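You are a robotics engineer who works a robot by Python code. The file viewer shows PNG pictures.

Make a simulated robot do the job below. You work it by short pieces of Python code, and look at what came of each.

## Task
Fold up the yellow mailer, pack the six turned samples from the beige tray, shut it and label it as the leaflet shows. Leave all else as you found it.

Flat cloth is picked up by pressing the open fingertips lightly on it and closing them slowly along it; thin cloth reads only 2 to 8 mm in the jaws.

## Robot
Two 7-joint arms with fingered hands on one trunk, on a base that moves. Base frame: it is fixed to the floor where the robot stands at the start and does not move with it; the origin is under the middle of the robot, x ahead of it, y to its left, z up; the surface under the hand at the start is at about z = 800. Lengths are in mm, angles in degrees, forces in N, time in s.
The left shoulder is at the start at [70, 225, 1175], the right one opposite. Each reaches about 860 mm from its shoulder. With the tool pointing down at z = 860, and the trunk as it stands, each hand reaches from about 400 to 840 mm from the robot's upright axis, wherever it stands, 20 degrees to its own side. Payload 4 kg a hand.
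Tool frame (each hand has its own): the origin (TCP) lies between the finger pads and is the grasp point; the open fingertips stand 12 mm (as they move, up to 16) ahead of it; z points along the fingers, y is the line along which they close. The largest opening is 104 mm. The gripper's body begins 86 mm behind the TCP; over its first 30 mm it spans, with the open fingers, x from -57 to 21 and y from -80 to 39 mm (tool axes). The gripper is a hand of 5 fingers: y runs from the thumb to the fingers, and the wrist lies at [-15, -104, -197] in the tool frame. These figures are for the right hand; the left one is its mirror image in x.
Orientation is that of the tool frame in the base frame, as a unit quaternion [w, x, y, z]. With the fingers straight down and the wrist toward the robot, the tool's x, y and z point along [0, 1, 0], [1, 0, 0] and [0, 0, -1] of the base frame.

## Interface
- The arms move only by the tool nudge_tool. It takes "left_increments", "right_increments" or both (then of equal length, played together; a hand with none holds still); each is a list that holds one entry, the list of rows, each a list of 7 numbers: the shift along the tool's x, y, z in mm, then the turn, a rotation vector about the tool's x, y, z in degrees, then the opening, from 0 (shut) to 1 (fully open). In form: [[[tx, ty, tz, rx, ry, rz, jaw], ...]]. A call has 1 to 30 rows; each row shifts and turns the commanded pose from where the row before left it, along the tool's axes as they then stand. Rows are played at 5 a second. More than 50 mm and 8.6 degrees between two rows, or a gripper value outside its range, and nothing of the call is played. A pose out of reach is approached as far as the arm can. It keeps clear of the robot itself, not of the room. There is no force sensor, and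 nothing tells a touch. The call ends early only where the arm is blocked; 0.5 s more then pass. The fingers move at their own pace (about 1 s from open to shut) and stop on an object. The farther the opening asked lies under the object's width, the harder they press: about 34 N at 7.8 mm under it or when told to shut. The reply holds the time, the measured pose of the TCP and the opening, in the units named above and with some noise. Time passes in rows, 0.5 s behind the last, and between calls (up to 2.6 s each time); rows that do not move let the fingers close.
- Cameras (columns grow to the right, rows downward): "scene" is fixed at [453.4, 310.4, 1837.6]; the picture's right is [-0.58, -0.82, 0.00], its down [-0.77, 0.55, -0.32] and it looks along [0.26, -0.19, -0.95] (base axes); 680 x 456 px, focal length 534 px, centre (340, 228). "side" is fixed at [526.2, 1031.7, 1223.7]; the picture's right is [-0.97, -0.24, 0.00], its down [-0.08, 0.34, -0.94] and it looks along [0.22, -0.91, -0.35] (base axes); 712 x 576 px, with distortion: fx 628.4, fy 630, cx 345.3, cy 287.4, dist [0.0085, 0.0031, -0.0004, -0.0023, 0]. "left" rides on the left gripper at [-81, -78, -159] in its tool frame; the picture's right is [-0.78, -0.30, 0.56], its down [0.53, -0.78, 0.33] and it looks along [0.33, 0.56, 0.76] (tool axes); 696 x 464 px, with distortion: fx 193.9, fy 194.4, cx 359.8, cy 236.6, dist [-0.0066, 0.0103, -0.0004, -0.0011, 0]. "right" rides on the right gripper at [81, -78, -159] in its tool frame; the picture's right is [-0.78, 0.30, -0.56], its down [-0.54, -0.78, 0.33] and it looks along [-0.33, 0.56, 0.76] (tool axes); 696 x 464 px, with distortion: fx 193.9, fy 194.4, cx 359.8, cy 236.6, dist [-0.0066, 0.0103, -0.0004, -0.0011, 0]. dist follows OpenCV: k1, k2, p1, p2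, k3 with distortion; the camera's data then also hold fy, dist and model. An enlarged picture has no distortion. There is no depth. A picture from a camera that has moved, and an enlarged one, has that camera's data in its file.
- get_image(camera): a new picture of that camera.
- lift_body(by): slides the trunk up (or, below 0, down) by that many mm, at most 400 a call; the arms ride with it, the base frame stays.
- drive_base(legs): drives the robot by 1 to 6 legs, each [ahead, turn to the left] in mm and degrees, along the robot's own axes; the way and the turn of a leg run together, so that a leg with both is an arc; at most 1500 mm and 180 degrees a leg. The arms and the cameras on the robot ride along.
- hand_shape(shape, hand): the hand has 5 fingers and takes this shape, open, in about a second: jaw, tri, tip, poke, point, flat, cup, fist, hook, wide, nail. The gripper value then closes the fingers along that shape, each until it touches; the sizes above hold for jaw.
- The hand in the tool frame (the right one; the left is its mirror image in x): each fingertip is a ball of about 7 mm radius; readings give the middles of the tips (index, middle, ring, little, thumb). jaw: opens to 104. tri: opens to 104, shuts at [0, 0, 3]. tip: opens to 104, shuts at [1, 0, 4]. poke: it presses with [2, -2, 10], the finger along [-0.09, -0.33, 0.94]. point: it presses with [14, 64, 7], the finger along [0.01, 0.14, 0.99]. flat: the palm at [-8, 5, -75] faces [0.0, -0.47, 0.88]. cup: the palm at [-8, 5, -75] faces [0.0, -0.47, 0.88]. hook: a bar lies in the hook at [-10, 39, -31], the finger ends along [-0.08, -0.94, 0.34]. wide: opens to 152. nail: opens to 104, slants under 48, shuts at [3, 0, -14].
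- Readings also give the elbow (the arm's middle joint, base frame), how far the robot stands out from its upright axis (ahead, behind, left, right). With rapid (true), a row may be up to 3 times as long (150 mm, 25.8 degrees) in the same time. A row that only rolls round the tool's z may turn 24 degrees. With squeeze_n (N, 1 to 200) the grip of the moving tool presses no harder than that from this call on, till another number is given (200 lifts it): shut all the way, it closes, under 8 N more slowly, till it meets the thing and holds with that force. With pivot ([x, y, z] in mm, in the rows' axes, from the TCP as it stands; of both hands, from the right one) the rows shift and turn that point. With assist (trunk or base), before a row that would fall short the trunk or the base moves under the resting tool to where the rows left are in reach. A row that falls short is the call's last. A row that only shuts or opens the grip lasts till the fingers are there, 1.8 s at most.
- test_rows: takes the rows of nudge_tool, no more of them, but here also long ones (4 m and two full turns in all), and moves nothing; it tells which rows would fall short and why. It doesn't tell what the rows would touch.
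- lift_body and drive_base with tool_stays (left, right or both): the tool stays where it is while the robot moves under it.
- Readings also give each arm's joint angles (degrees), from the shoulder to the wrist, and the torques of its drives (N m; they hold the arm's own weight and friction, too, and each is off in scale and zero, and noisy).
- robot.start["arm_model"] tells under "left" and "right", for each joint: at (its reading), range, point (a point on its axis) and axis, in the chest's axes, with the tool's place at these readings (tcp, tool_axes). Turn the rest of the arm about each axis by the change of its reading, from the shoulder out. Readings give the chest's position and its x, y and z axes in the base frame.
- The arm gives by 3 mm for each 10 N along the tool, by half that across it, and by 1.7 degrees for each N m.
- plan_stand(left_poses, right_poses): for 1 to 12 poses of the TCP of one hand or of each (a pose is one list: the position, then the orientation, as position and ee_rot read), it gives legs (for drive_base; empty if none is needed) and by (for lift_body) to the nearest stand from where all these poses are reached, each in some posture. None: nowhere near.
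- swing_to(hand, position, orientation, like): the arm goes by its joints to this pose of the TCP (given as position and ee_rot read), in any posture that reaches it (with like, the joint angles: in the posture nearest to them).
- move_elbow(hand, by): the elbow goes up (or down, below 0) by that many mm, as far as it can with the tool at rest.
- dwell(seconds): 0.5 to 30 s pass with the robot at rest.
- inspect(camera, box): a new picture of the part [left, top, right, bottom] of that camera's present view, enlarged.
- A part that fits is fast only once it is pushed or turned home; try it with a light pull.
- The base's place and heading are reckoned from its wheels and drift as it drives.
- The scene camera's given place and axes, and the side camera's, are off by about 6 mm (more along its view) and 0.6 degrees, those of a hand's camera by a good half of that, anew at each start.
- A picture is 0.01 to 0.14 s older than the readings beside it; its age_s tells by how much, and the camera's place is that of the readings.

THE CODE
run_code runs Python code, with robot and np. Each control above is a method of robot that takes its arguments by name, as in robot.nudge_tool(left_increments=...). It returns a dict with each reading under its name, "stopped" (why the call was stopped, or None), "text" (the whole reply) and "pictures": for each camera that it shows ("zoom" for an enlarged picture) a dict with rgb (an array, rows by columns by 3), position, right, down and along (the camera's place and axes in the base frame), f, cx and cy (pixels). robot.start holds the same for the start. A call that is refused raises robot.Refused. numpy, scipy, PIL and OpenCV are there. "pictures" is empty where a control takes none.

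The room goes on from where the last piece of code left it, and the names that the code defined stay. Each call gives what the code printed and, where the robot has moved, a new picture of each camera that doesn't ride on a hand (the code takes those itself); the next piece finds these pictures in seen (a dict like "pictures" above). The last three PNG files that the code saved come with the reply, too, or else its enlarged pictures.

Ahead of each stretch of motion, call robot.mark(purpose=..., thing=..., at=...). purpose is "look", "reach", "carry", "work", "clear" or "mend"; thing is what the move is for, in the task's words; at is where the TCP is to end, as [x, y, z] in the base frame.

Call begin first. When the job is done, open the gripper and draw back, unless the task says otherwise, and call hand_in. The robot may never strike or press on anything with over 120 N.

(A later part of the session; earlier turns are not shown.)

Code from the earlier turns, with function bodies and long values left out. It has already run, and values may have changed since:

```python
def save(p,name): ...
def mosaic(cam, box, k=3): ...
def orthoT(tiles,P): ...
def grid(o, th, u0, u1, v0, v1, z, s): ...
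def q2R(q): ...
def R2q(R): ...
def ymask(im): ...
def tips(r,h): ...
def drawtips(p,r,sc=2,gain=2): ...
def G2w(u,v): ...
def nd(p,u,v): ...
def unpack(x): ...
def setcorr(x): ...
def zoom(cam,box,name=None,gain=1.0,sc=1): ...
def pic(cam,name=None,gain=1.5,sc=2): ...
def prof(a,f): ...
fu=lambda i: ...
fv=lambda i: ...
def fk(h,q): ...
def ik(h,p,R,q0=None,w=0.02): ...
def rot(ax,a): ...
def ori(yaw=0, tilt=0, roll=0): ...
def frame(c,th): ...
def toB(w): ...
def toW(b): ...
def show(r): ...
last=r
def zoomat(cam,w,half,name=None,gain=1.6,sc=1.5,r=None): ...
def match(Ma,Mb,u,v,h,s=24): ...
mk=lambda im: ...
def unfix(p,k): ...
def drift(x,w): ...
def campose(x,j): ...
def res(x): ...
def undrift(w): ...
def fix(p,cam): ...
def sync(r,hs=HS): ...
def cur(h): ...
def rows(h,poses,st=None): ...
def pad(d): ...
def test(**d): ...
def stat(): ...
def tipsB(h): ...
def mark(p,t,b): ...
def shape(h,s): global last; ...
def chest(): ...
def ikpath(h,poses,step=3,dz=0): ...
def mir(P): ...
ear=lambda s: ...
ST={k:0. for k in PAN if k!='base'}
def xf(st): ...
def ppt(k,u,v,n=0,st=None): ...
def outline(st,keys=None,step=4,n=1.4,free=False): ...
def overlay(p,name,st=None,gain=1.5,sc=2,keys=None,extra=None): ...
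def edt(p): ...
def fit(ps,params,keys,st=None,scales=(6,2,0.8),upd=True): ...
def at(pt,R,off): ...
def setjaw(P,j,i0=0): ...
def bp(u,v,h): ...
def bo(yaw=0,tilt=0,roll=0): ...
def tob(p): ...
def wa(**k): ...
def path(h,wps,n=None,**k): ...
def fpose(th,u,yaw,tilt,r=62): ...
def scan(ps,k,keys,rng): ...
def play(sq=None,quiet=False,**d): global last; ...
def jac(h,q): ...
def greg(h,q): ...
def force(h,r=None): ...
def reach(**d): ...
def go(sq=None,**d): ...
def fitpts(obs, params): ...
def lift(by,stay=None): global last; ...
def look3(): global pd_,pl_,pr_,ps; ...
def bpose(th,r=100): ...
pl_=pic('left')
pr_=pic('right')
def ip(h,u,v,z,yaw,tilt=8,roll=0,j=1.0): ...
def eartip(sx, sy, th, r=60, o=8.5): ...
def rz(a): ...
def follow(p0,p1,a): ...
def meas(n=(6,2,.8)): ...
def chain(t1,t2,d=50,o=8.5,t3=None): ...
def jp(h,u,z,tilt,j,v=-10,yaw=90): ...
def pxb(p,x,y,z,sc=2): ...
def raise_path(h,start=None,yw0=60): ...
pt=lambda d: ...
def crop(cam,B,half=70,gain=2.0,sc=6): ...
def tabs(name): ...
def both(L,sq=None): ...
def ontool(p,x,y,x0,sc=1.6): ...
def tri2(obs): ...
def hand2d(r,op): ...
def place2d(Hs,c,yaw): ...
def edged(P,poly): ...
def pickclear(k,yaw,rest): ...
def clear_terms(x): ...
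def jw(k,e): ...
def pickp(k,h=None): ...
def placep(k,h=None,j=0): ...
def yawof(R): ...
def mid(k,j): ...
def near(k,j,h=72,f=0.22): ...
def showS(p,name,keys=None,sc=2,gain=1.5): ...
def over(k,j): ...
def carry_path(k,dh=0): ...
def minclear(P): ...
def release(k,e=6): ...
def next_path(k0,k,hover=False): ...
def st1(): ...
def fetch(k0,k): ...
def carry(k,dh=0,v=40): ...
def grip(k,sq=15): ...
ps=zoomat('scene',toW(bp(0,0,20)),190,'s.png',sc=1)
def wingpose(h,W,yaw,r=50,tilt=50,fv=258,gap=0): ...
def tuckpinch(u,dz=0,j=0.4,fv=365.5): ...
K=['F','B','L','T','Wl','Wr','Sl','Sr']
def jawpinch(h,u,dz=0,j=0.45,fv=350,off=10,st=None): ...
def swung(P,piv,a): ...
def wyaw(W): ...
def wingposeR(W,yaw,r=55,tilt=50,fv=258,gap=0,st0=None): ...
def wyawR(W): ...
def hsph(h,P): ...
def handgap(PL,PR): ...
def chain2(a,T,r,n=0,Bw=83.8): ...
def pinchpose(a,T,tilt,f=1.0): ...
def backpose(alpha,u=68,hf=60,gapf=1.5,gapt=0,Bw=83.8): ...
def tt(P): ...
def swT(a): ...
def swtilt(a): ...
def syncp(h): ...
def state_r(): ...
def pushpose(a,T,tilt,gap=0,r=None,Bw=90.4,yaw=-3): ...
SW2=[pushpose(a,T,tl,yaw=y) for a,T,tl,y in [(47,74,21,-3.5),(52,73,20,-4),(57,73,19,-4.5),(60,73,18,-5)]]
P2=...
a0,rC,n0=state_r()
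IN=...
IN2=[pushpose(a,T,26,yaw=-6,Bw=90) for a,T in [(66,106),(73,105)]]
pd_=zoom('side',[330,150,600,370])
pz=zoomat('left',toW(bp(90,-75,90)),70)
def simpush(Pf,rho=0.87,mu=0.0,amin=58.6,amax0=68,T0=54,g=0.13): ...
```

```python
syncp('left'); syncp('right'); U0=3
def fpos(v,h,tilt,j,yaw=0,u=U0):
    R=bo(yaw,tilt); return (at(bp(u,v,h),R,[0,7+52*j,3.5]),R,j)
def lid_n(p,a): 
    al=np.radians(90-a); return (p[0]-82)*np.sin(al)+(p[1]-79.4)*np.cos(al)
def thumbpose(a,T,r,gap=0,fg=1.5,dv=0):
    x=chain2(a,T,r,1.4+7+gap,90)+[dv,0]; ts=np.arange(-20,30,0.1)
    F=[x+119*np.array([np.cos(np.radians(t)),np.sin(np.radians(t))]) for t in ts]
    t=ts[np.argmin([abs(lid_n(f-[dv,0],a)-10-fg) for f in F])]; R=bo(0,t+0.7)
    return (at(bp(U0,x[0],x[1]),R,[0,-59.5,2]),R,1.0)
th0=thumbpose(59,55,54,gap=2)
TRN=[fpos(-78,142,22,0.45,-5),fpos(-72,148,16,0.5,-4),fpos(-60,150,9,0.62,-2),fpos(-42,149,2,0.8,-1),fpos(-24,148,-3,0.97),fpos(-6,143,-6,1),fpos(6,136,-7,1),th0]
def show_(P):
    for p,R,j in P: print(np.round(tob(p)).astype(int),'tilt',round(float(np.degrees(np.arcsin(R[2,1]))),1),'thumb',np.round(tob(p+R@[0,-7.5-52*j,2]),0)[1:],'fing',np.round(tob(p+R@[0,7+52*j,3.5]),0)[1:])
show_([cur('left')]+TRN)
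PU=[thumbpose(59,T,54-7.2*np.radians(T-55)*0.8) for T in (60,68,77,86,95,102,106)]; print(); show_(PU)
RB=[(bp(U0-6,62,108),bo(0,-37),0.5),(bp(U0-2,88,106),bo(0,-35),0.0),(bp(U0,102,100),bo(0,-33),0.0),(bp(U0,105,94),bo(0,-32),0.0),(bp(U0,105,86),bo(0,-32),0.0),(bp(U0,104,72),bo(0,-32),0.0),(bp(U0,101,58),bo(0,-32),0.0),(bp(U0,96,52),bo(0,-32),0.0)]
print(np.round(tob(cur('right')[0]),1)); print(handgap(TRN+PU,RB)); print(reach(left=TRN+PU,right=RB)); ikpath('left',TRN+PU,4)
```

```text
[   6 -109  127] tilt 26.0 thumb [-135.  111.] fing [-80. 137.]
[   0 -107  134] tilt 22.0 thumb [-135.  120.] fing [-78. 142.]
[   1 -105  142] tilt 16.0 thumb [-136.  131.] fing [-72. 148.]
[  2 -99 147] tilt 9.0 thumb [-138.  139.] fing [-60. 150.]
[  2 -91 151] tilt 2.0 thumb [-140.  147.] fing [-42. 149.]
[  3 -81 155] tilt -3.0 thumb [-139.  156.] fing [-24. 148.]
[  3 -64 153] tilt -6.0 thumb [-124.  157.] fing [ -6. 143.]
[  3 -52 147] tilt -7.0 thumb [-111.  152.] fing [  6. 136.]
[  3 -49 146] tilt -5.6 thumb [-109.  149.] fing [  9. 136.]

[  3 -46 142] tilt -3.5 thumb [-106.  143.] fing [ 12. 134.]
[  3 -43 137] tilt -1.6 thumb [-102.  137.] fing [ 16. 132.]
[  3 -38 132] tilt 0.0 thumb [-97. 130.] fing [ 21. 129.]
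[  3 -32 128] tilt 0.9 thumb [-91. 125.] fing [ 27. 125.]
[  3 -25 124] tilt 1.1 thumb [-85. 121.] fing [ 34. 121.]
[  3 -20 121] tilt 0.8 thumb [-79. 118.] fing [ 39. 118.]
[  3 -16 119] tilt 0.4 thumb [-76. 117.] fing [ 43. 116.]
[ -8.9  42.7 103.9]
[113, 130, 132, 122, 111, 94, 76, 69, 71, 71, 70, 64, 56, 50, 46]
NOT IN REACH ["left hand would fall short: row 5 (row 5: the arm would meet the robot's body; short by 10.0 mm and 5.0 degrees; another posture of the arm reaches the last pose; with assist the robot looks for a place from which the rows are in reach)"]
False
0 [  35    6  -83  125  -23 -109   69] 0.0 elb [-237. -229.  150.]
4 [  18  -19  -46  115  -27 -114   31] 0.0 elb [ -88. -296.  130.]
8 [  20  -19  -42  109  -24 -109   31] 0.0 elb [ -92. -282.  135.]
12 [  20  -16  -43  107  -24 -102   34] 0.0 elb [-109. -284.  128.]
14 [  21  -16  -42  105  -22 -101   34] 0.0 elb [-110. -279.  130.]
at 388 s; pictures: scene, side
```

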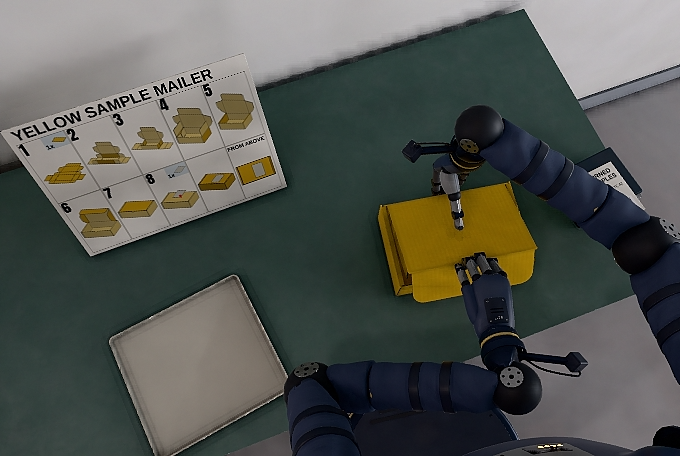

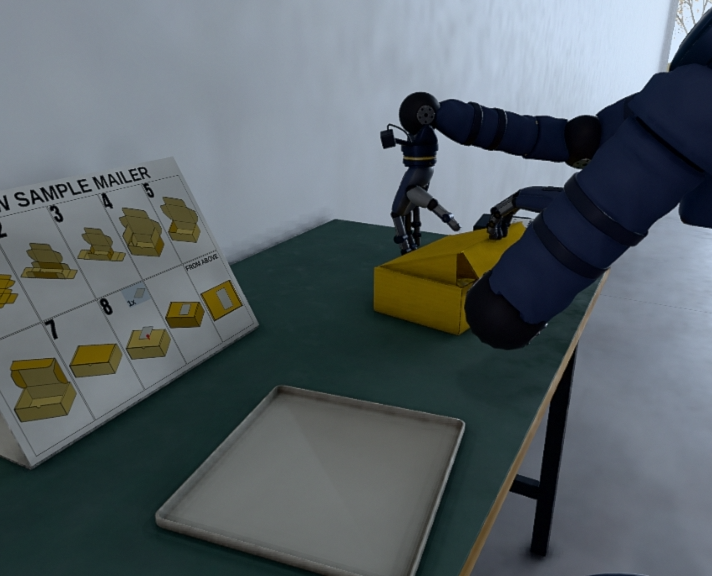

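```python
def fpos(v,h,tilt,j,yaw=0,ut=U0):
    R=bo(yaw,tilt); uf=ut+(14+104*j)*np.sin(np.radians(-yaw)); return (at(bp(uf,v,h),R,[0,7+52*j,3.5]),R,j)
def thumbpose(a,T,r,gap=0,fg=1.5,dv=0,yaw=-20):
    x=chain2(a,T,r,1.4+7+gap,90)+[dv,0]; best=None
    for t in np.arange(-20,30,0.1):
        R=ori(yaw,t); F=[np.r_[0,x]+R@(np.array(o)-[0,-59.5,2]) for o in ([-6,59,3],[11,59,4],[28,60,0])]
        e=abs(min(lid_n(f[1:]-[dv,0],a) for f in F)-10-fg)
        if best is None or e<best[0]: best=(e,t)
    R=bo(yaw,best[1]); return (at(bp(U0,x[0],x[1]),R,[0,-59.5,2]),R,1.0)
for Y in (-12,-18,-24,-30):
    th0=thumbpose(59,55,54,gap=2,yaw=Y); ys=np.interp(range(7),[-1,3],[-6,Y])
    TRN=[fpos(v,h,t,j,y) for (v,h,t,j),y in zip([(-78,142,22,0.45),(-72,148,16,0.5),(-61,151,10,0.62),(-45,151,4,0.8),(-28,150,-1,0.97),(-12,146,-4,1),(-1,141,-5,1)],ys)]+[th0]
    PU=[thumbpose(59,T,54-7.2*np.radians(T-55)*0.8,yaw=Y) for T in (60,68,77,86,95,102,106)]
    print(Y,reach(left=TRN+PU,right=RB),min(handgap(TRN+PU,RB)))
```

```text
-12 True 44
-18 True 46
-24 True 49
-30 True 52
at 393 s; pictures: scene, side
```

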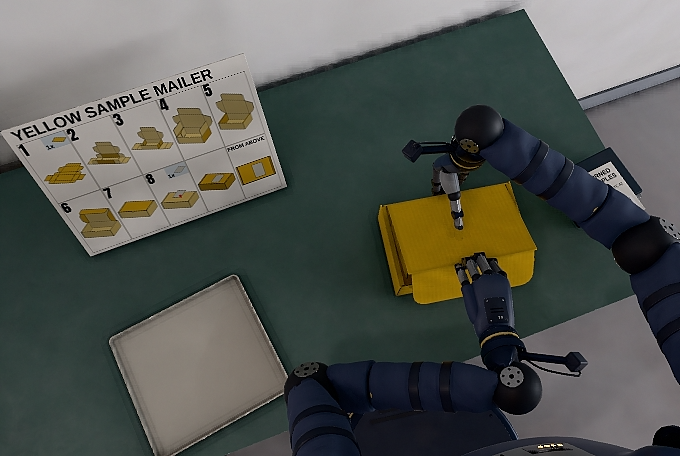

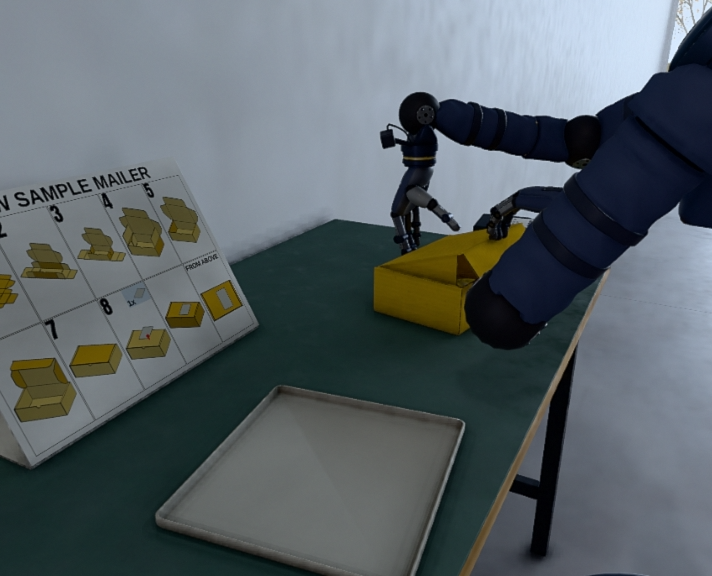

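```python
Y=-18
th0=thumbpose(59,55,54,gap=2,yaw=Y); ys=np.interp(range(7),[-1,3],[-6,Y])
TRN=[fpos(v,h,t,j,y) for (v,h,t,j),y in zip([(-78,142,22,0.45),(-72,148,16,0.5),(-61,151,10,0.62),(-45,151,4,0.8),(-28,150,-1,0.97),(-12,146,-4,1),(-1,141,-5,1)],ys)]+[th0]
mark('mend','tuck flap',thumbpose(59,106,49,yaw=Y)[0])
go(left=TRN,right=RB)
look3(); pd_=zoom('side',[330,150,600,370]); ST.update(L=59,T=55)
st=fit([ps,pl_,pr_,pd_],['du','dv','yaw','B','L','T'],['base','F','Sl','Sr','L','Wl','T'],scales=(5,2,.8))
def state_t():
    tb=tob(tipsB('left')); a=ST['B']+ST['L']-90; C=chain2(a,ST['T'],0,0,ST['B']); th=np.radians(a+ST['T']); d=tb[4,1:]-C
    r=d@[-np.sin(th),np.cos(th)]; n=d@[np.cos(th),np.sin(th)]
    print('a',round(a,1),'T',round(ST['T'],1),'thumb',np.round(tb[4],1),'r',round(r,1),'n',round(n,1),'tuck tip',np.round(chain2(a,ST['T'],73,0,ST['B']),1),'fingers n',[round(lid_n(f[1:],a),1) for f in tb[:3]],'R thumb',np.round(tob(tipsB('right'))[4],1)); return a,r,n
state_t()
overlay(ps,'s.png',keys=K); overlay(pl_,'l.png',keys=K); overlay(pd_,'d.png',keys=K,sc=1.4)
```

```text
t 396.1 chest z 1217.1
left [ 68.9  -8.7 145.1] err [-0.6  2.  -2.5] rot [-0.2  0.1  0. ] w 104.1 q [  50    4  -66  109   23 -103   57] elb [-236. -160.  215.]
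   tips [[-5.1, 59.5, 2.4], [12.1, 59.4, 3.8], [26.5, 59.5, -0.1], [43.4, 56.7, -18.9], [0.0, -59.3, 2.2]]
right [ 28.4 136.7  66.2] err [-4.8  2.7 14.2] rot [-1.5  0.3  0.5] w 80.0 q [ 62  12 -60  60  52 -92  40] elb [263. -57. 273.]
   tips [[5.9, 47.9, 5.8], [-10.5, 56.8, 4.4], [-27.1, 52.5, 0.6], [-43.2, 51.8, -17.3], [-2.4, -41.7, 2.8]]
fit {'du': 38.8, 'dv': 35.7, 'yaw': 7.3, 'B': 94.1, 'L': 55.2, 'T': 61.2} inliers 0.15
a 59.3 T 61.2 thumb [   5.6 -104.2  146.9] r 44.3 n 9.7 tuck tip [-124.  124.] fingers n [np.float64(12.5), np.float64(14.0), np.float64(19.8)] R thumb [ 5.3 65.2 86.8]
at 398 s; pictures: scene, side, s.png, l.png, d.png
```

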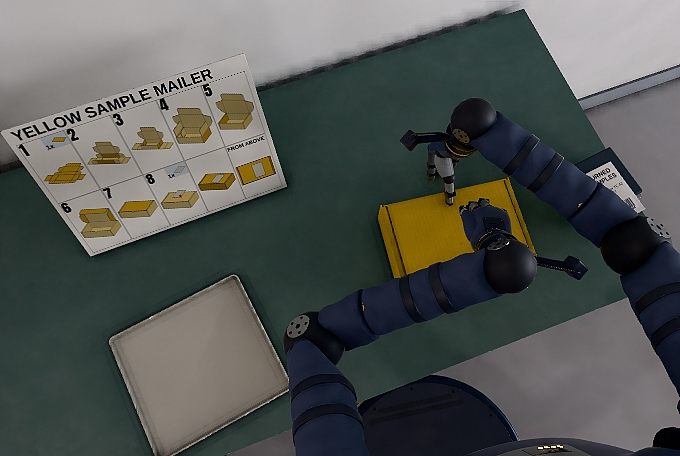

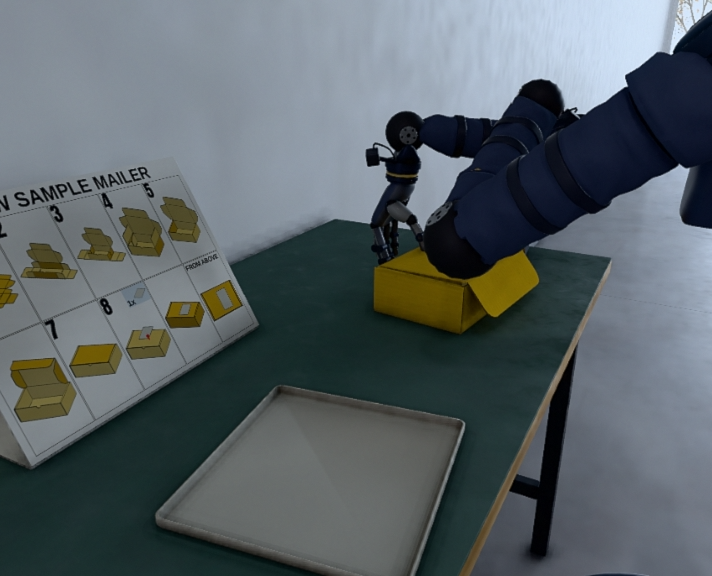

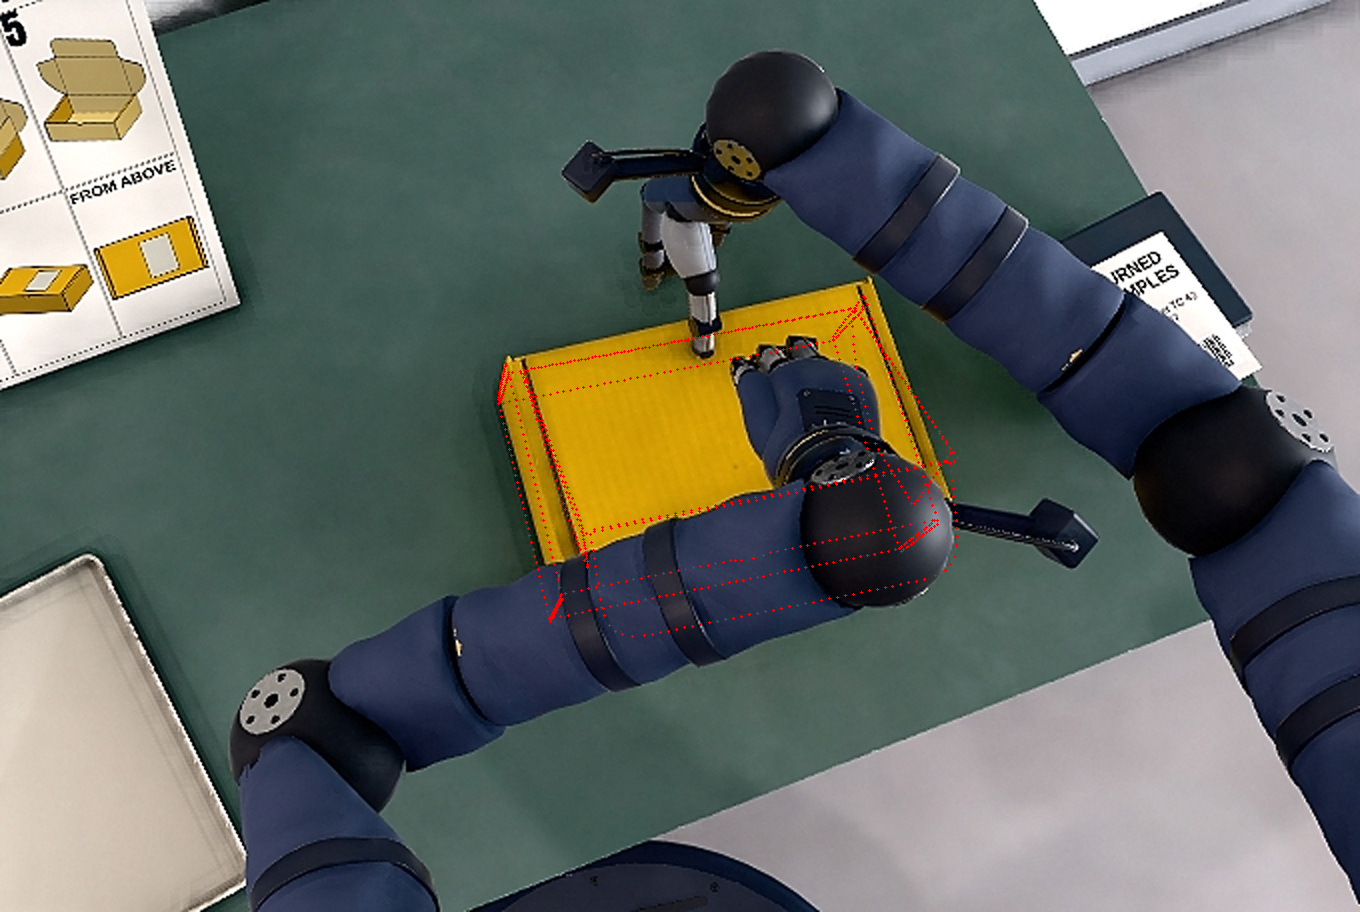

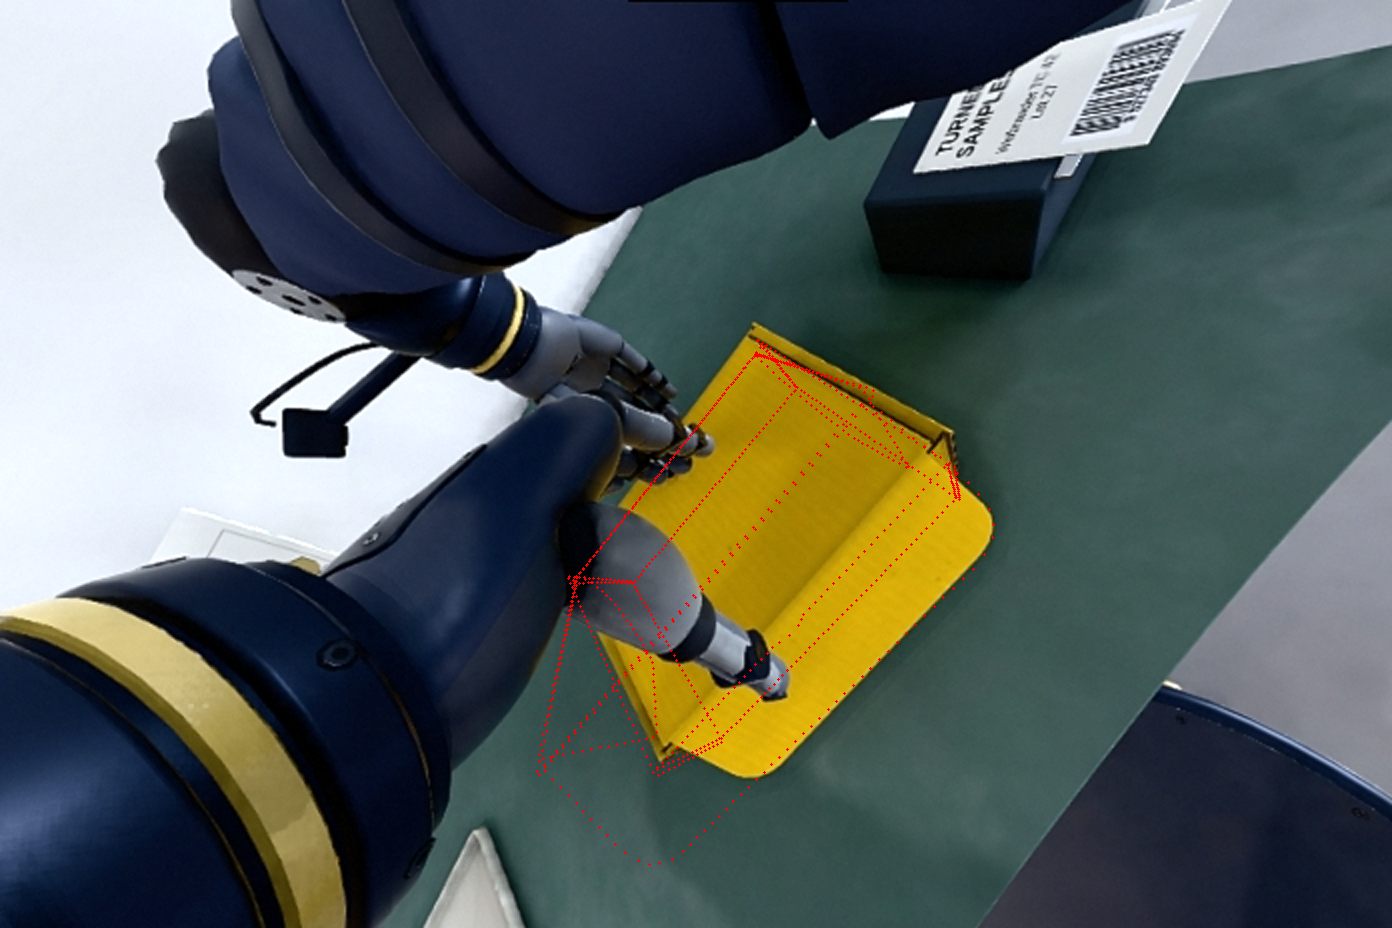

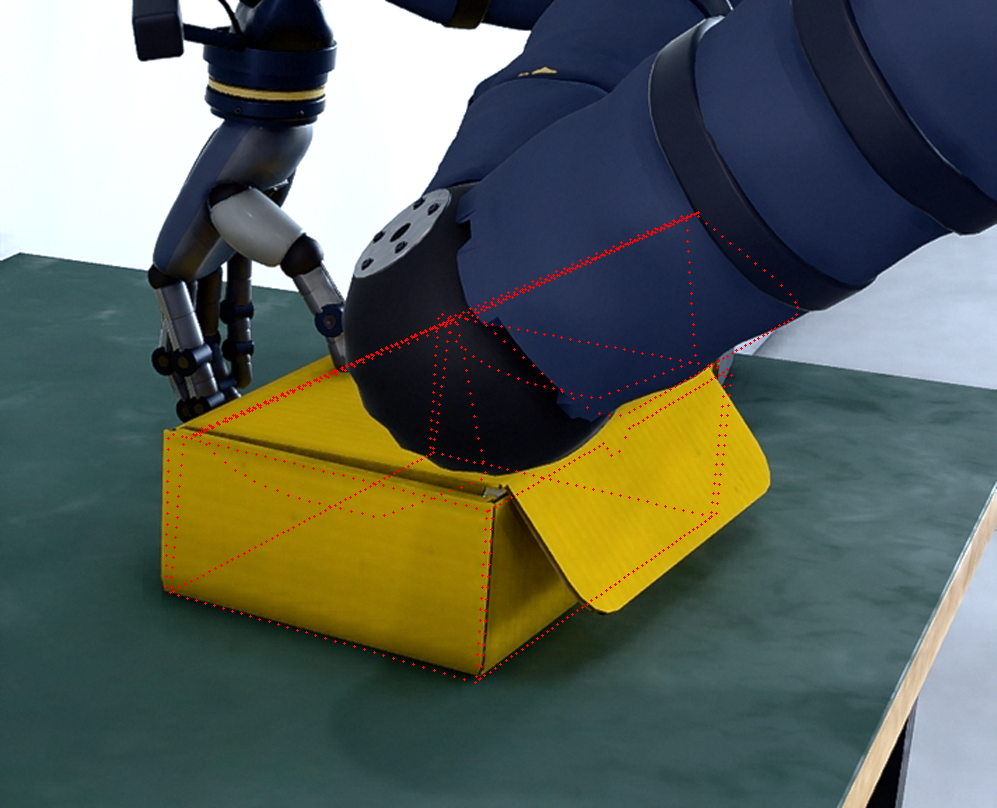

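```python
c=cur('right'); ST.update(du=42,dv=39,yaw=8.3,B=90,L=59,T=55)
RL=[(c[0]+[0,0,z],c[1],0.85) for z in (7,13,17,20,23,27,34)]+[(c[0]+rz(8)@[0,12,44],c[1],0.85)]
RL+=[(RL[-1][0],RL[-1][1],0.0)]
mark('mend','lid of the mailer',bp(U0,96,52)); go(right=RL)
look3(); pd_=zoom('side',[330,150,600,370])
st=fit([ps,pl_,pr_,pd_],['du','dv','yaw'],['base','F','Sl','Sr'],scales=(5,2,.8))
st=fit([ps,pl_,pr_,pd_],['B','L','T'],['B','L','Wl','T'],scales=(8,3,.8))
state_t()
overlay(pr_,'r.png',keys=K); overlay(pl_,'l.png',keys=K); overlay(pd_,'d.png',keys=K,sc=1.4)
```

```text
t 405.4 chest z 1218.0
left [ 69.3  -6.7 145.5] err [-0.2  4.  -2.1] rot [-0.3  0.2  0.1] w 104.1 q [  50    4  -66  109   23 -103   57] elb [-236. -160.  215.]
   tips [[-5.1, 59.5, 2.4], [12.1, 59.4, 3.8], [26.5, 59.5, -0.1], [43.4, 56.7, -18.9], [0.0, -59.3, 2.2]]
right [ 30.  143.5  93.4] err [-1.6 -2.4 -2.6] rot [-0.1  0.3  0. ] w 20.5 q [ 64  12 -59  63  52 -95  42] elb [265. -54. 282.]
   tips [[5.3, 39.5, 7.1], [-9.9, -1.8, 0.8], [-27.7, 21.3, 0.0], [-41.6, 38.9, -11.8], [2.7, 16.2, -5.8]]
fit {'du': 39.6, 'dv': 41.5, 'yaw': 9.6} inliers 0.13
fit {'B': 88.2, 'L': 63.6, 'T': 57.5} inliers 0.16
a 61.8 T 57.5 thumb [   0.5 -108.   147.4] r 48.5 n 18.6 tuck tip [-120.3  119.2] fingers n [np.float64(14.4), np.float64(16.0), np.float64(21.9)] R thumb [  5.6 119.1  89.7]
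at 407 s; pictures: scene, side, r.png, l.png, d.png
```

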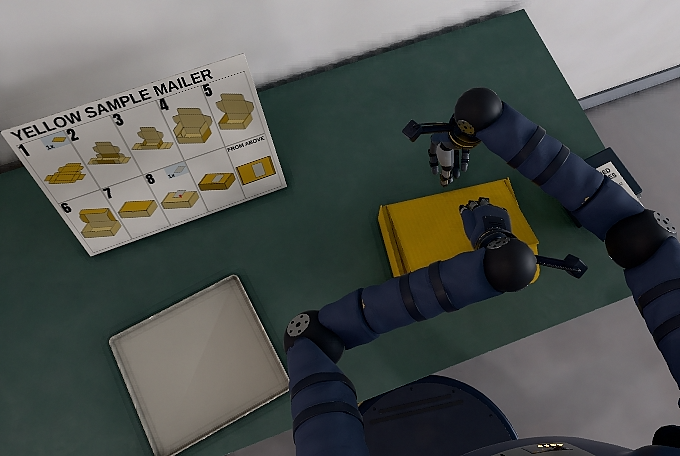

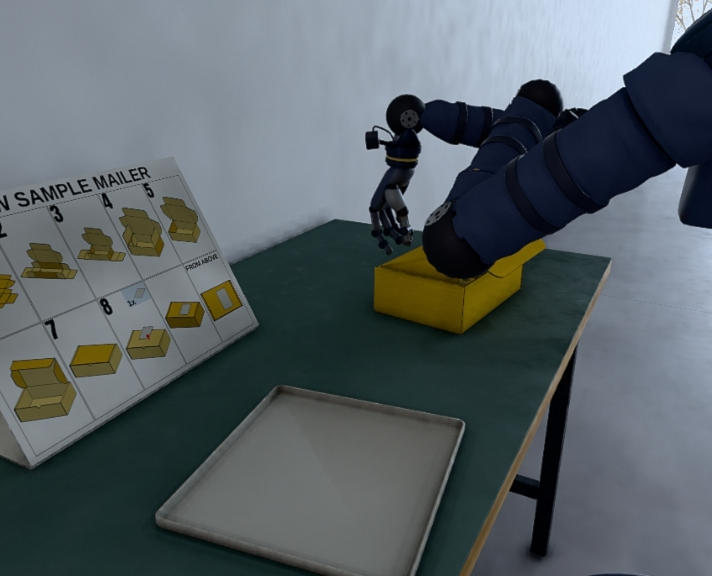

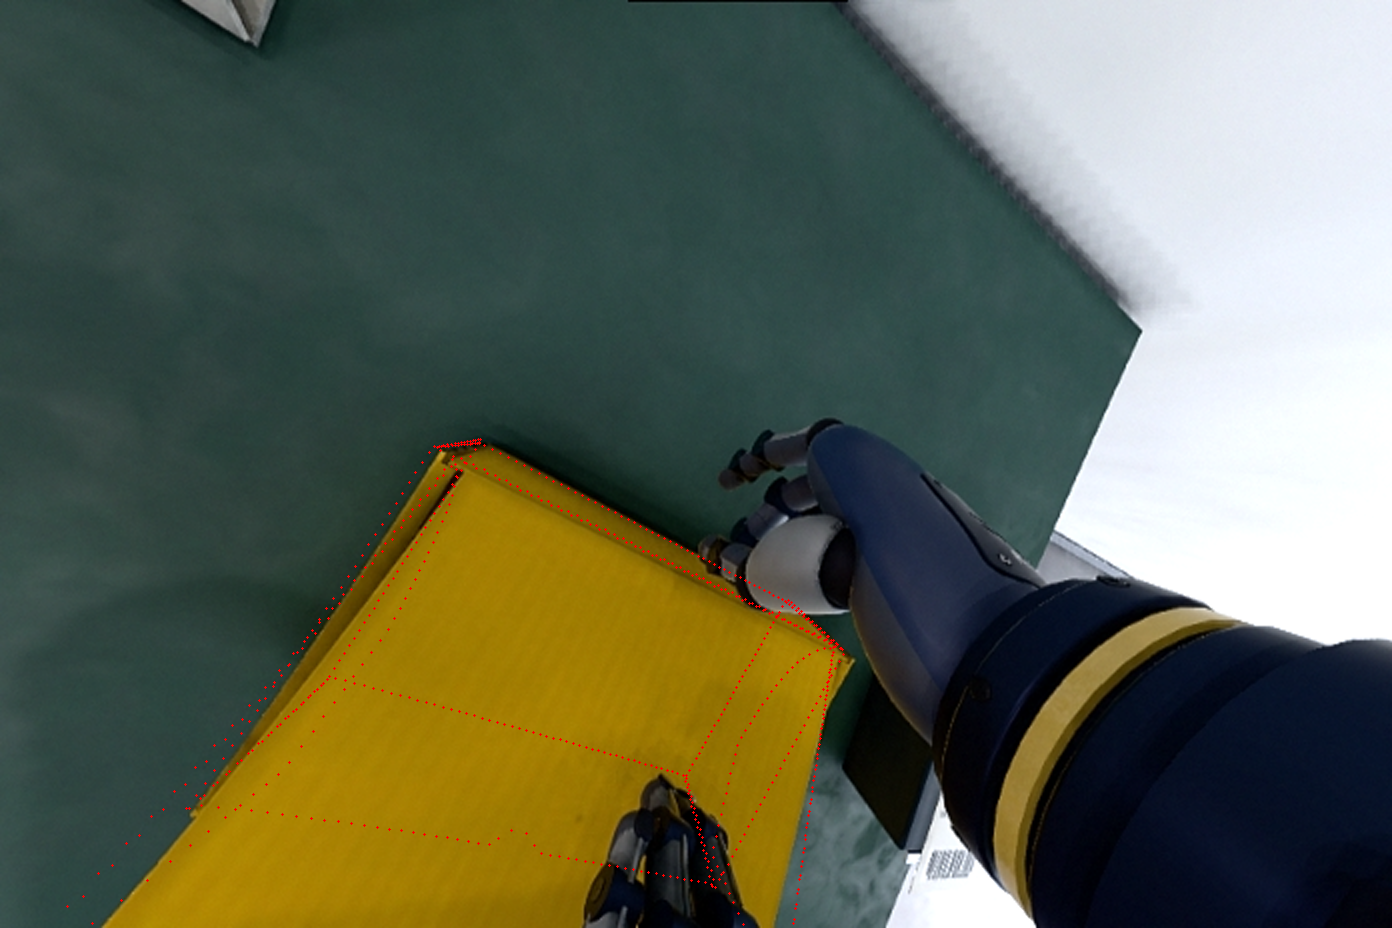

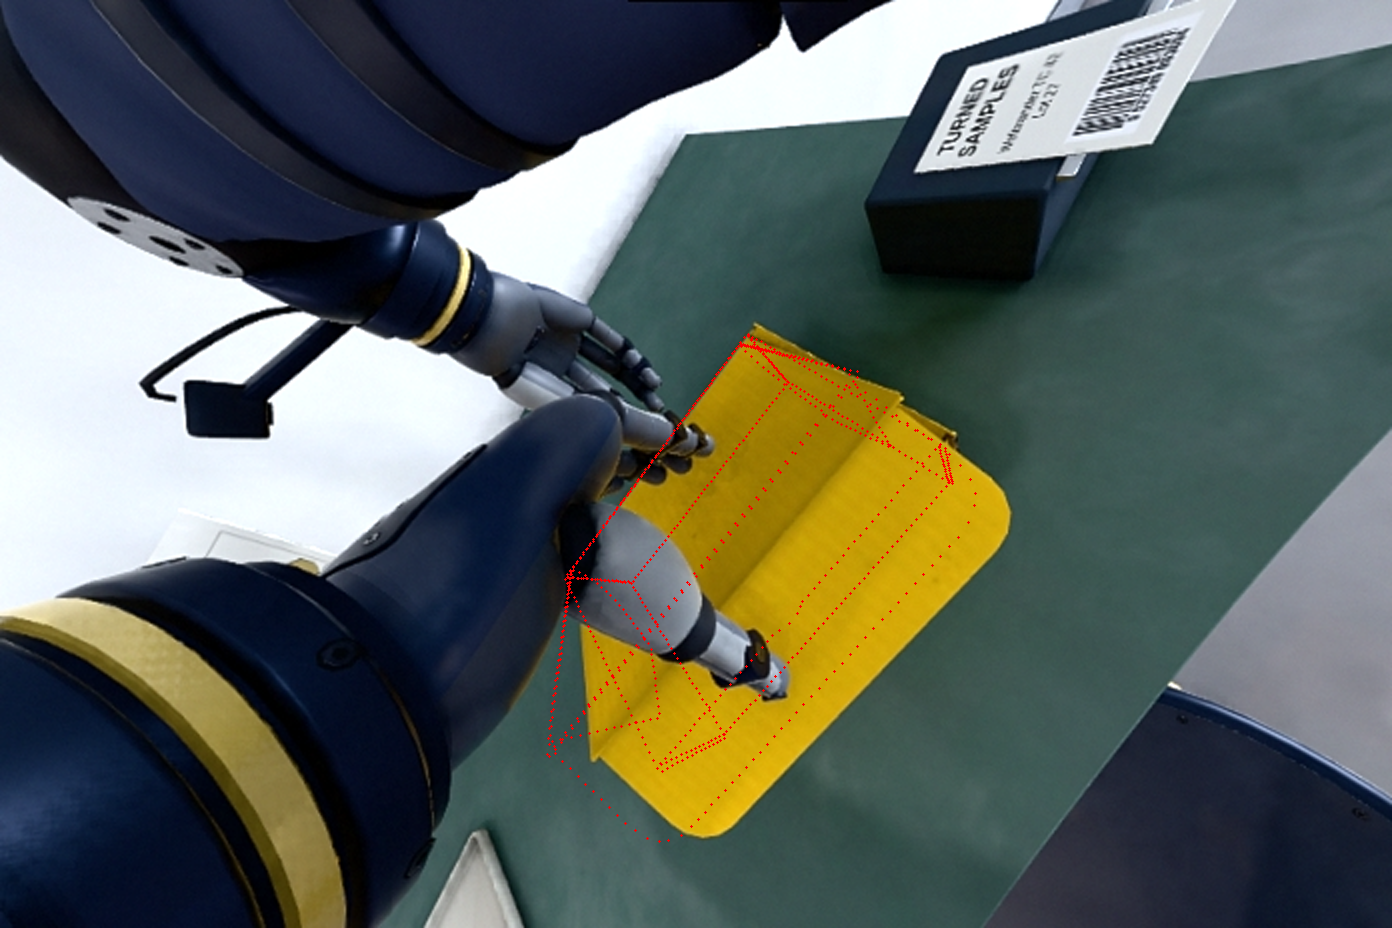

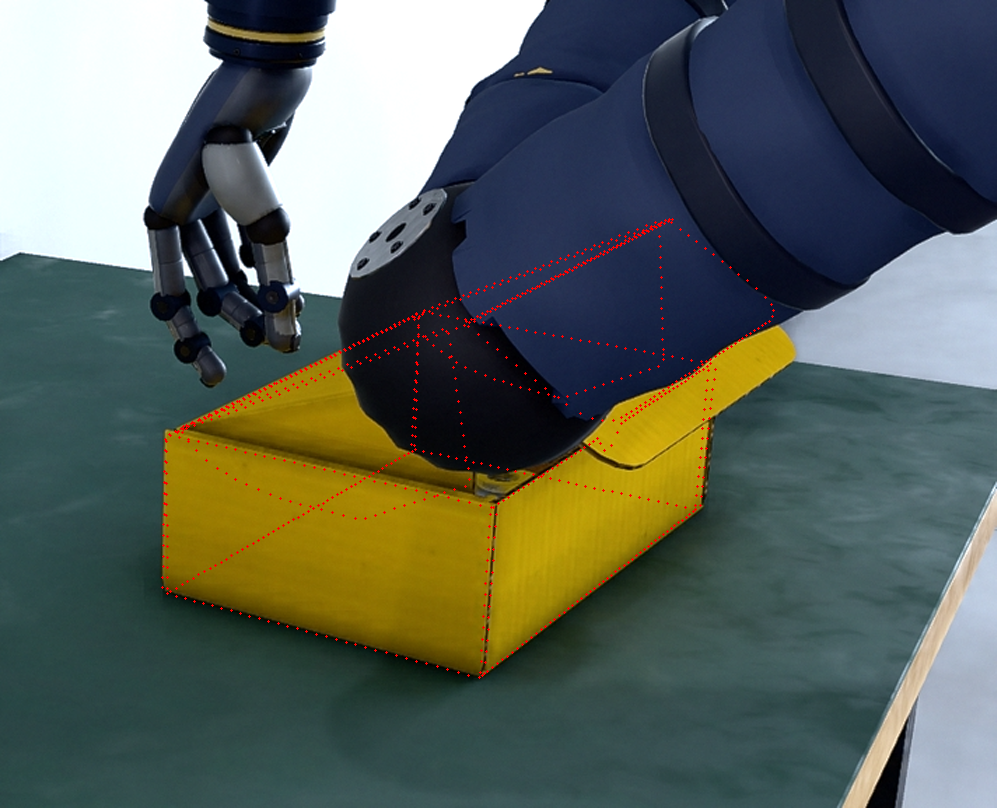

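```python
look3(); pd_=zoom('side',[330,150,600,370]); ST.update(du=41,dv=41.5,yaw=9.3,B=90,L=70,T=50)
st=fit([ps,pl_,pr_,pd_],['L','T'],['L','T'],scales=(8,3,.8))
st=fit([ps,pl_,pr_,pd_],['du','dv','yaw','B','L','T'],['base','F','Sl','Sr','B','L','T'],scales=(3,1.5,.8))
state_t()
overlay(ps,'s.png',keys=K); overlay(pl_,'l.png',keys=K); overlay(pd_,'d.png',keys=K,sc=1.4)
```

```text
fit {'L': 69.3, 'T': 50.2} inliers 0.22
fit {'du': 45.5, 'dv': 42.6, 'yaw': 9.2, 'B': 90.6, 'L': 68.4, 'T': 51.1} inliers 0.27
a 69.0 T 51.1 thumb [  -4.7 -108.2  147.4] r 29.2 n 29.4 tuck tip [-131.4  100. ] fingers n [np.float64(26.8), np.float64(27.6), np.float64(33.1)] R thumb [ -1.3 119.   89.7]
at 408 s; pictures: s.png, l.png, d.png
```

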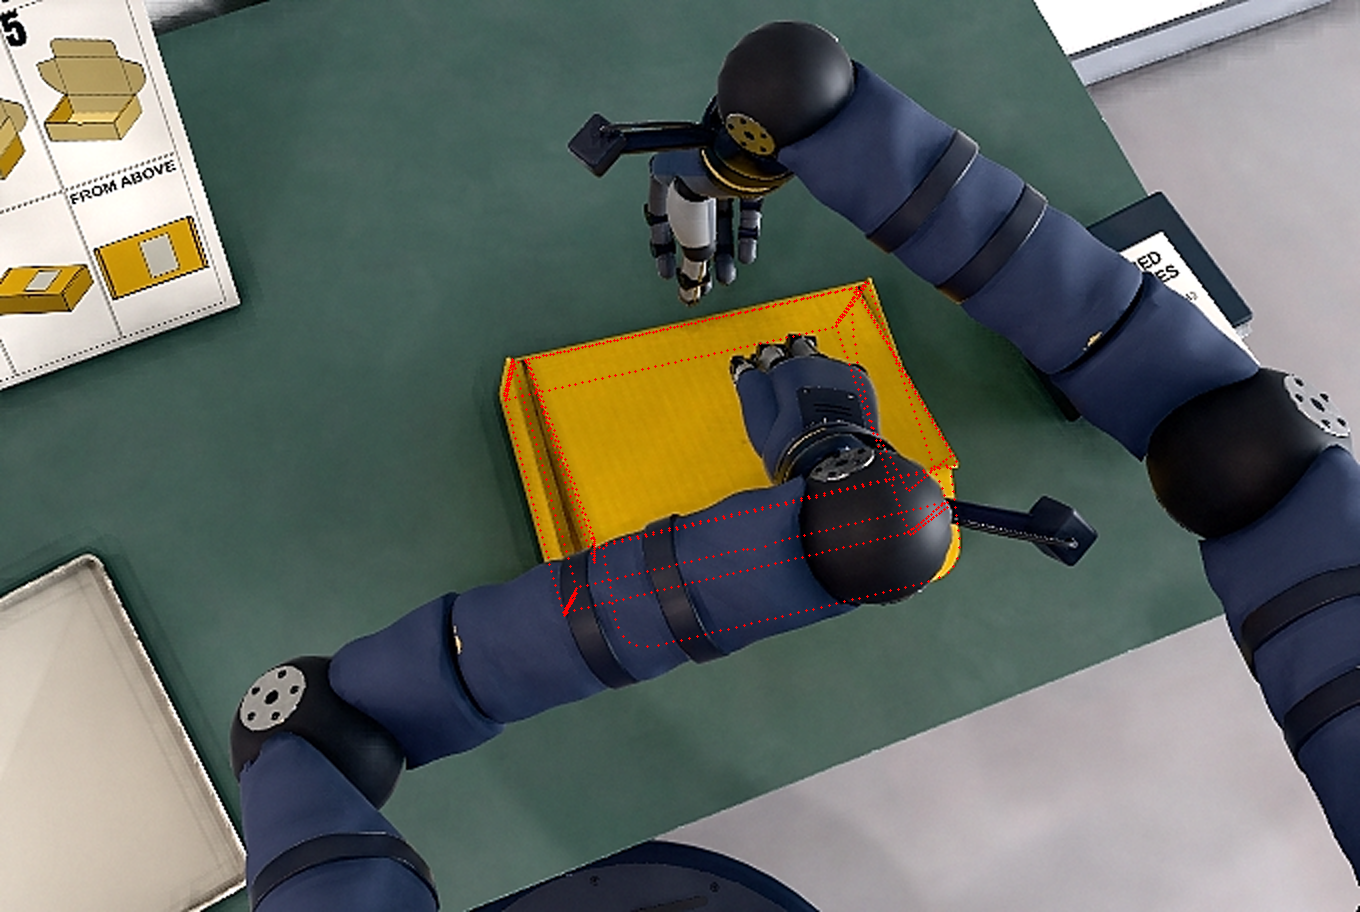

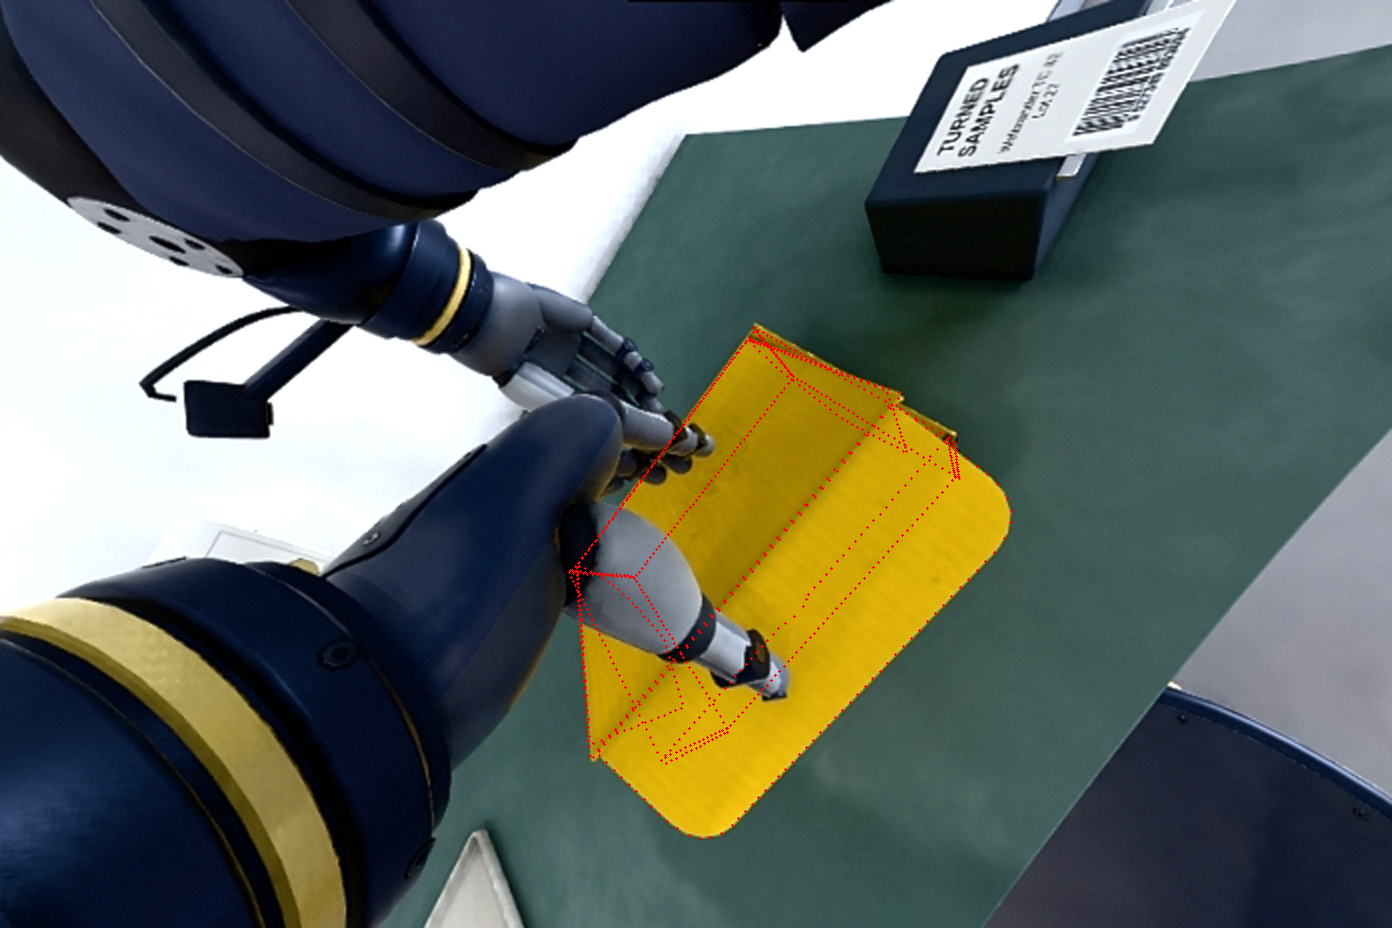

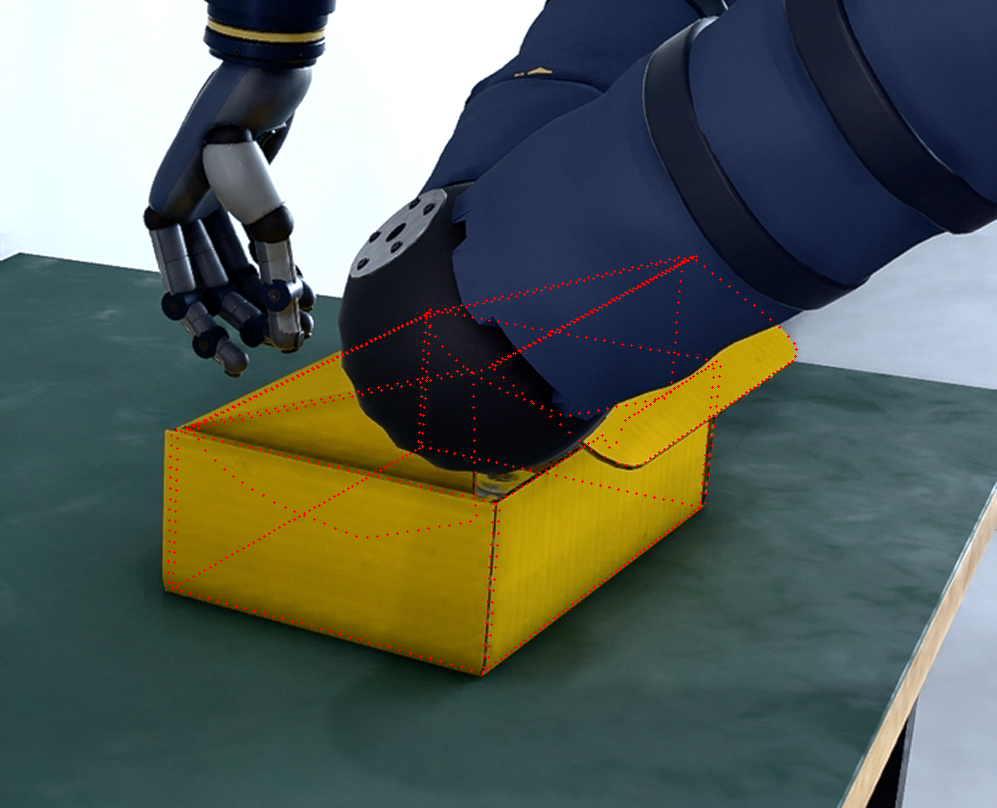

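```python
ST.update(du=43.5,dv=42,yaw=9.2,B=90.3,L=68.7,T=51)
shape('right','tip'); c=cur('right'); play(right=[(c[0],c[1],0.0)],sq=20,quiet=True); print(last['right_fingertips'],last['clock'])
syncp('left'); syncp('right'); U0=0; Y=-13
tp=last['right_fingertips']
if abs(tp[0][1])<10 and abs(tp[4][1])<12:
    RB=path('right',[(bp(U0,104,72),bo(0,-31),0.0),(bp(U0,97,52),bo(0,-31),0.0)],v=16)
    PL=path('left',[thumbpose(69,51,49,gap=3,fg=3,yaw=Y)],n=len(RB))
    show_(PL); go(left=PL,right=RB)
    pd_=zoom('side',[330,150,600,370]); save(drawtips(pd_,last,1.4,1.6),'d.png'); pz=zoomat('right',toW(bp(0,85,65)),70); save(drawtips(pz,last,1.3,1.6),'r.png')
    pz=zoomat('left',toW(tipsB('left')[4]),60); save(drawtips(pz,last,1.3,1.3),'l.png'); state_t()
```

```text
[[0.5, 18.0, 5.3], [-9.0, -3.9, -47.1], [-24.2, -6.9, -54.3], [-36.7, -8.6, -61.9], [-0.5, -33.2, 2.1]] 413.9
at 414 s; pictures: scene, side
```

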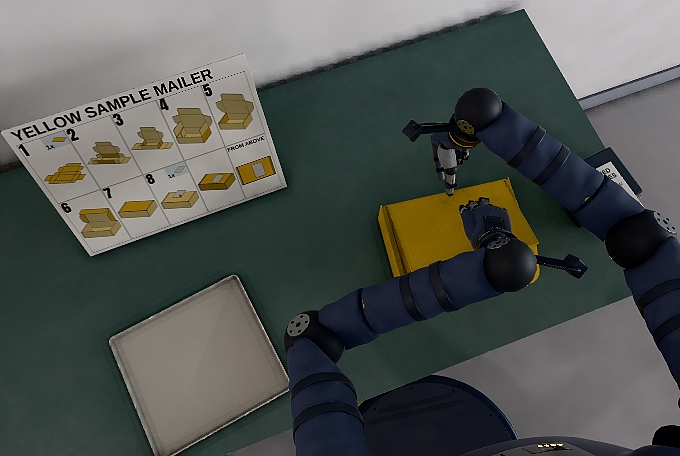

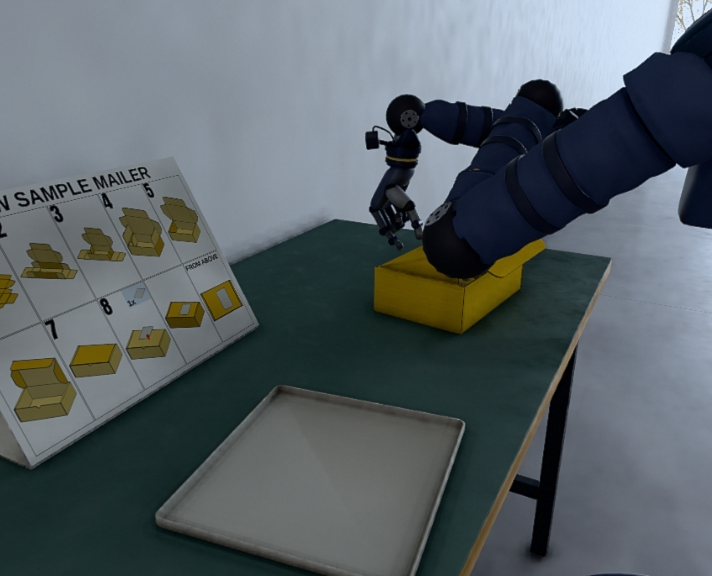

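```python
print(last['text'][:1500])
c=cur('right'); play(right=[(c[0],c[1],0.08)],sq=200,quiet=True); print(last['right_fingertips'],last['right_gripper_width'],last['clock'])
pd_=zoom('side',[330,150,500,290]); save(drawtips(pd_,last,1.4,1.8),'d.png')
```

```text
clock: 413.9
left_position: [527.1, -52.2, 944.6]
left_ee_rot: [-0.032, 0.916, 0.399, -0.013]
left_gripper_width: 104.1
left_shape: jaw
left_fingertips: [[-5.1, 59.5, 2.4], [12.1, 59.4, 3.8], [26.5, 59.5, -0.1], [43.4, 56.7, -18.9], [0.0, -59.3, 2.2]]
left_joint angles: [50.3, 3.8, -65.7, 109.1, 23.2, -102.6, 57.0]
left_joint torques: [9.96, -4.83, 6.27, 4.93, -0.34, 0.5, -0.01]
left_elbow: [558.8, 287.7, 1014.0]
right_position: [675.3, -98.5, 892.6]
right_ee_rot: [-0.234, 0.81, 0.517, -0.146]
right_gripper_width: 33.8
right_shape: tip
right_fingertips: [[0.5, 18.0, 5.3], [-9.0, -3.9, -47.1], [-24.2, -6.9, -54.3], [-36.7, -8.6, -61.9], [-0.5, -33.2, 2.1]]
right_joint angles: [63.5, 12.5, -58.6, 63.3, 52.2, -94.6, 41.5]
right_joint torques: [20.0, -0.77, 3.55, 2.72, 0.03, 0.19, 0.05]
right_elbow: [383.0, -192.8, 1080.9]
right joints allow a turn about the tool's z of: [50.0, -70.0]
trunk travel left (down, up): [-713.0, 227.0]
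robot x, y, heading: [163.6, 213.3, -24.1]
stands out: [676.0, 270.0, 308.0, 361.0]
chest position: [162.6, 213.2, 1218.0]
chest axes: [[0.913, -0.4079, -0.0002], [0.4079, 0.913, 0.0001], [0.0001, -0.0001, 1.0]]
[[1.4, 11.0, 3.5], [-9.0, -3.9, -47.1], [-24.2, -6.9, -54.3], [-36.7, -8.6, -61.9], [0.4, -12.1, 3.3]] 7.0 415.9
at 416 s; pictures: scene, side, d.png
```

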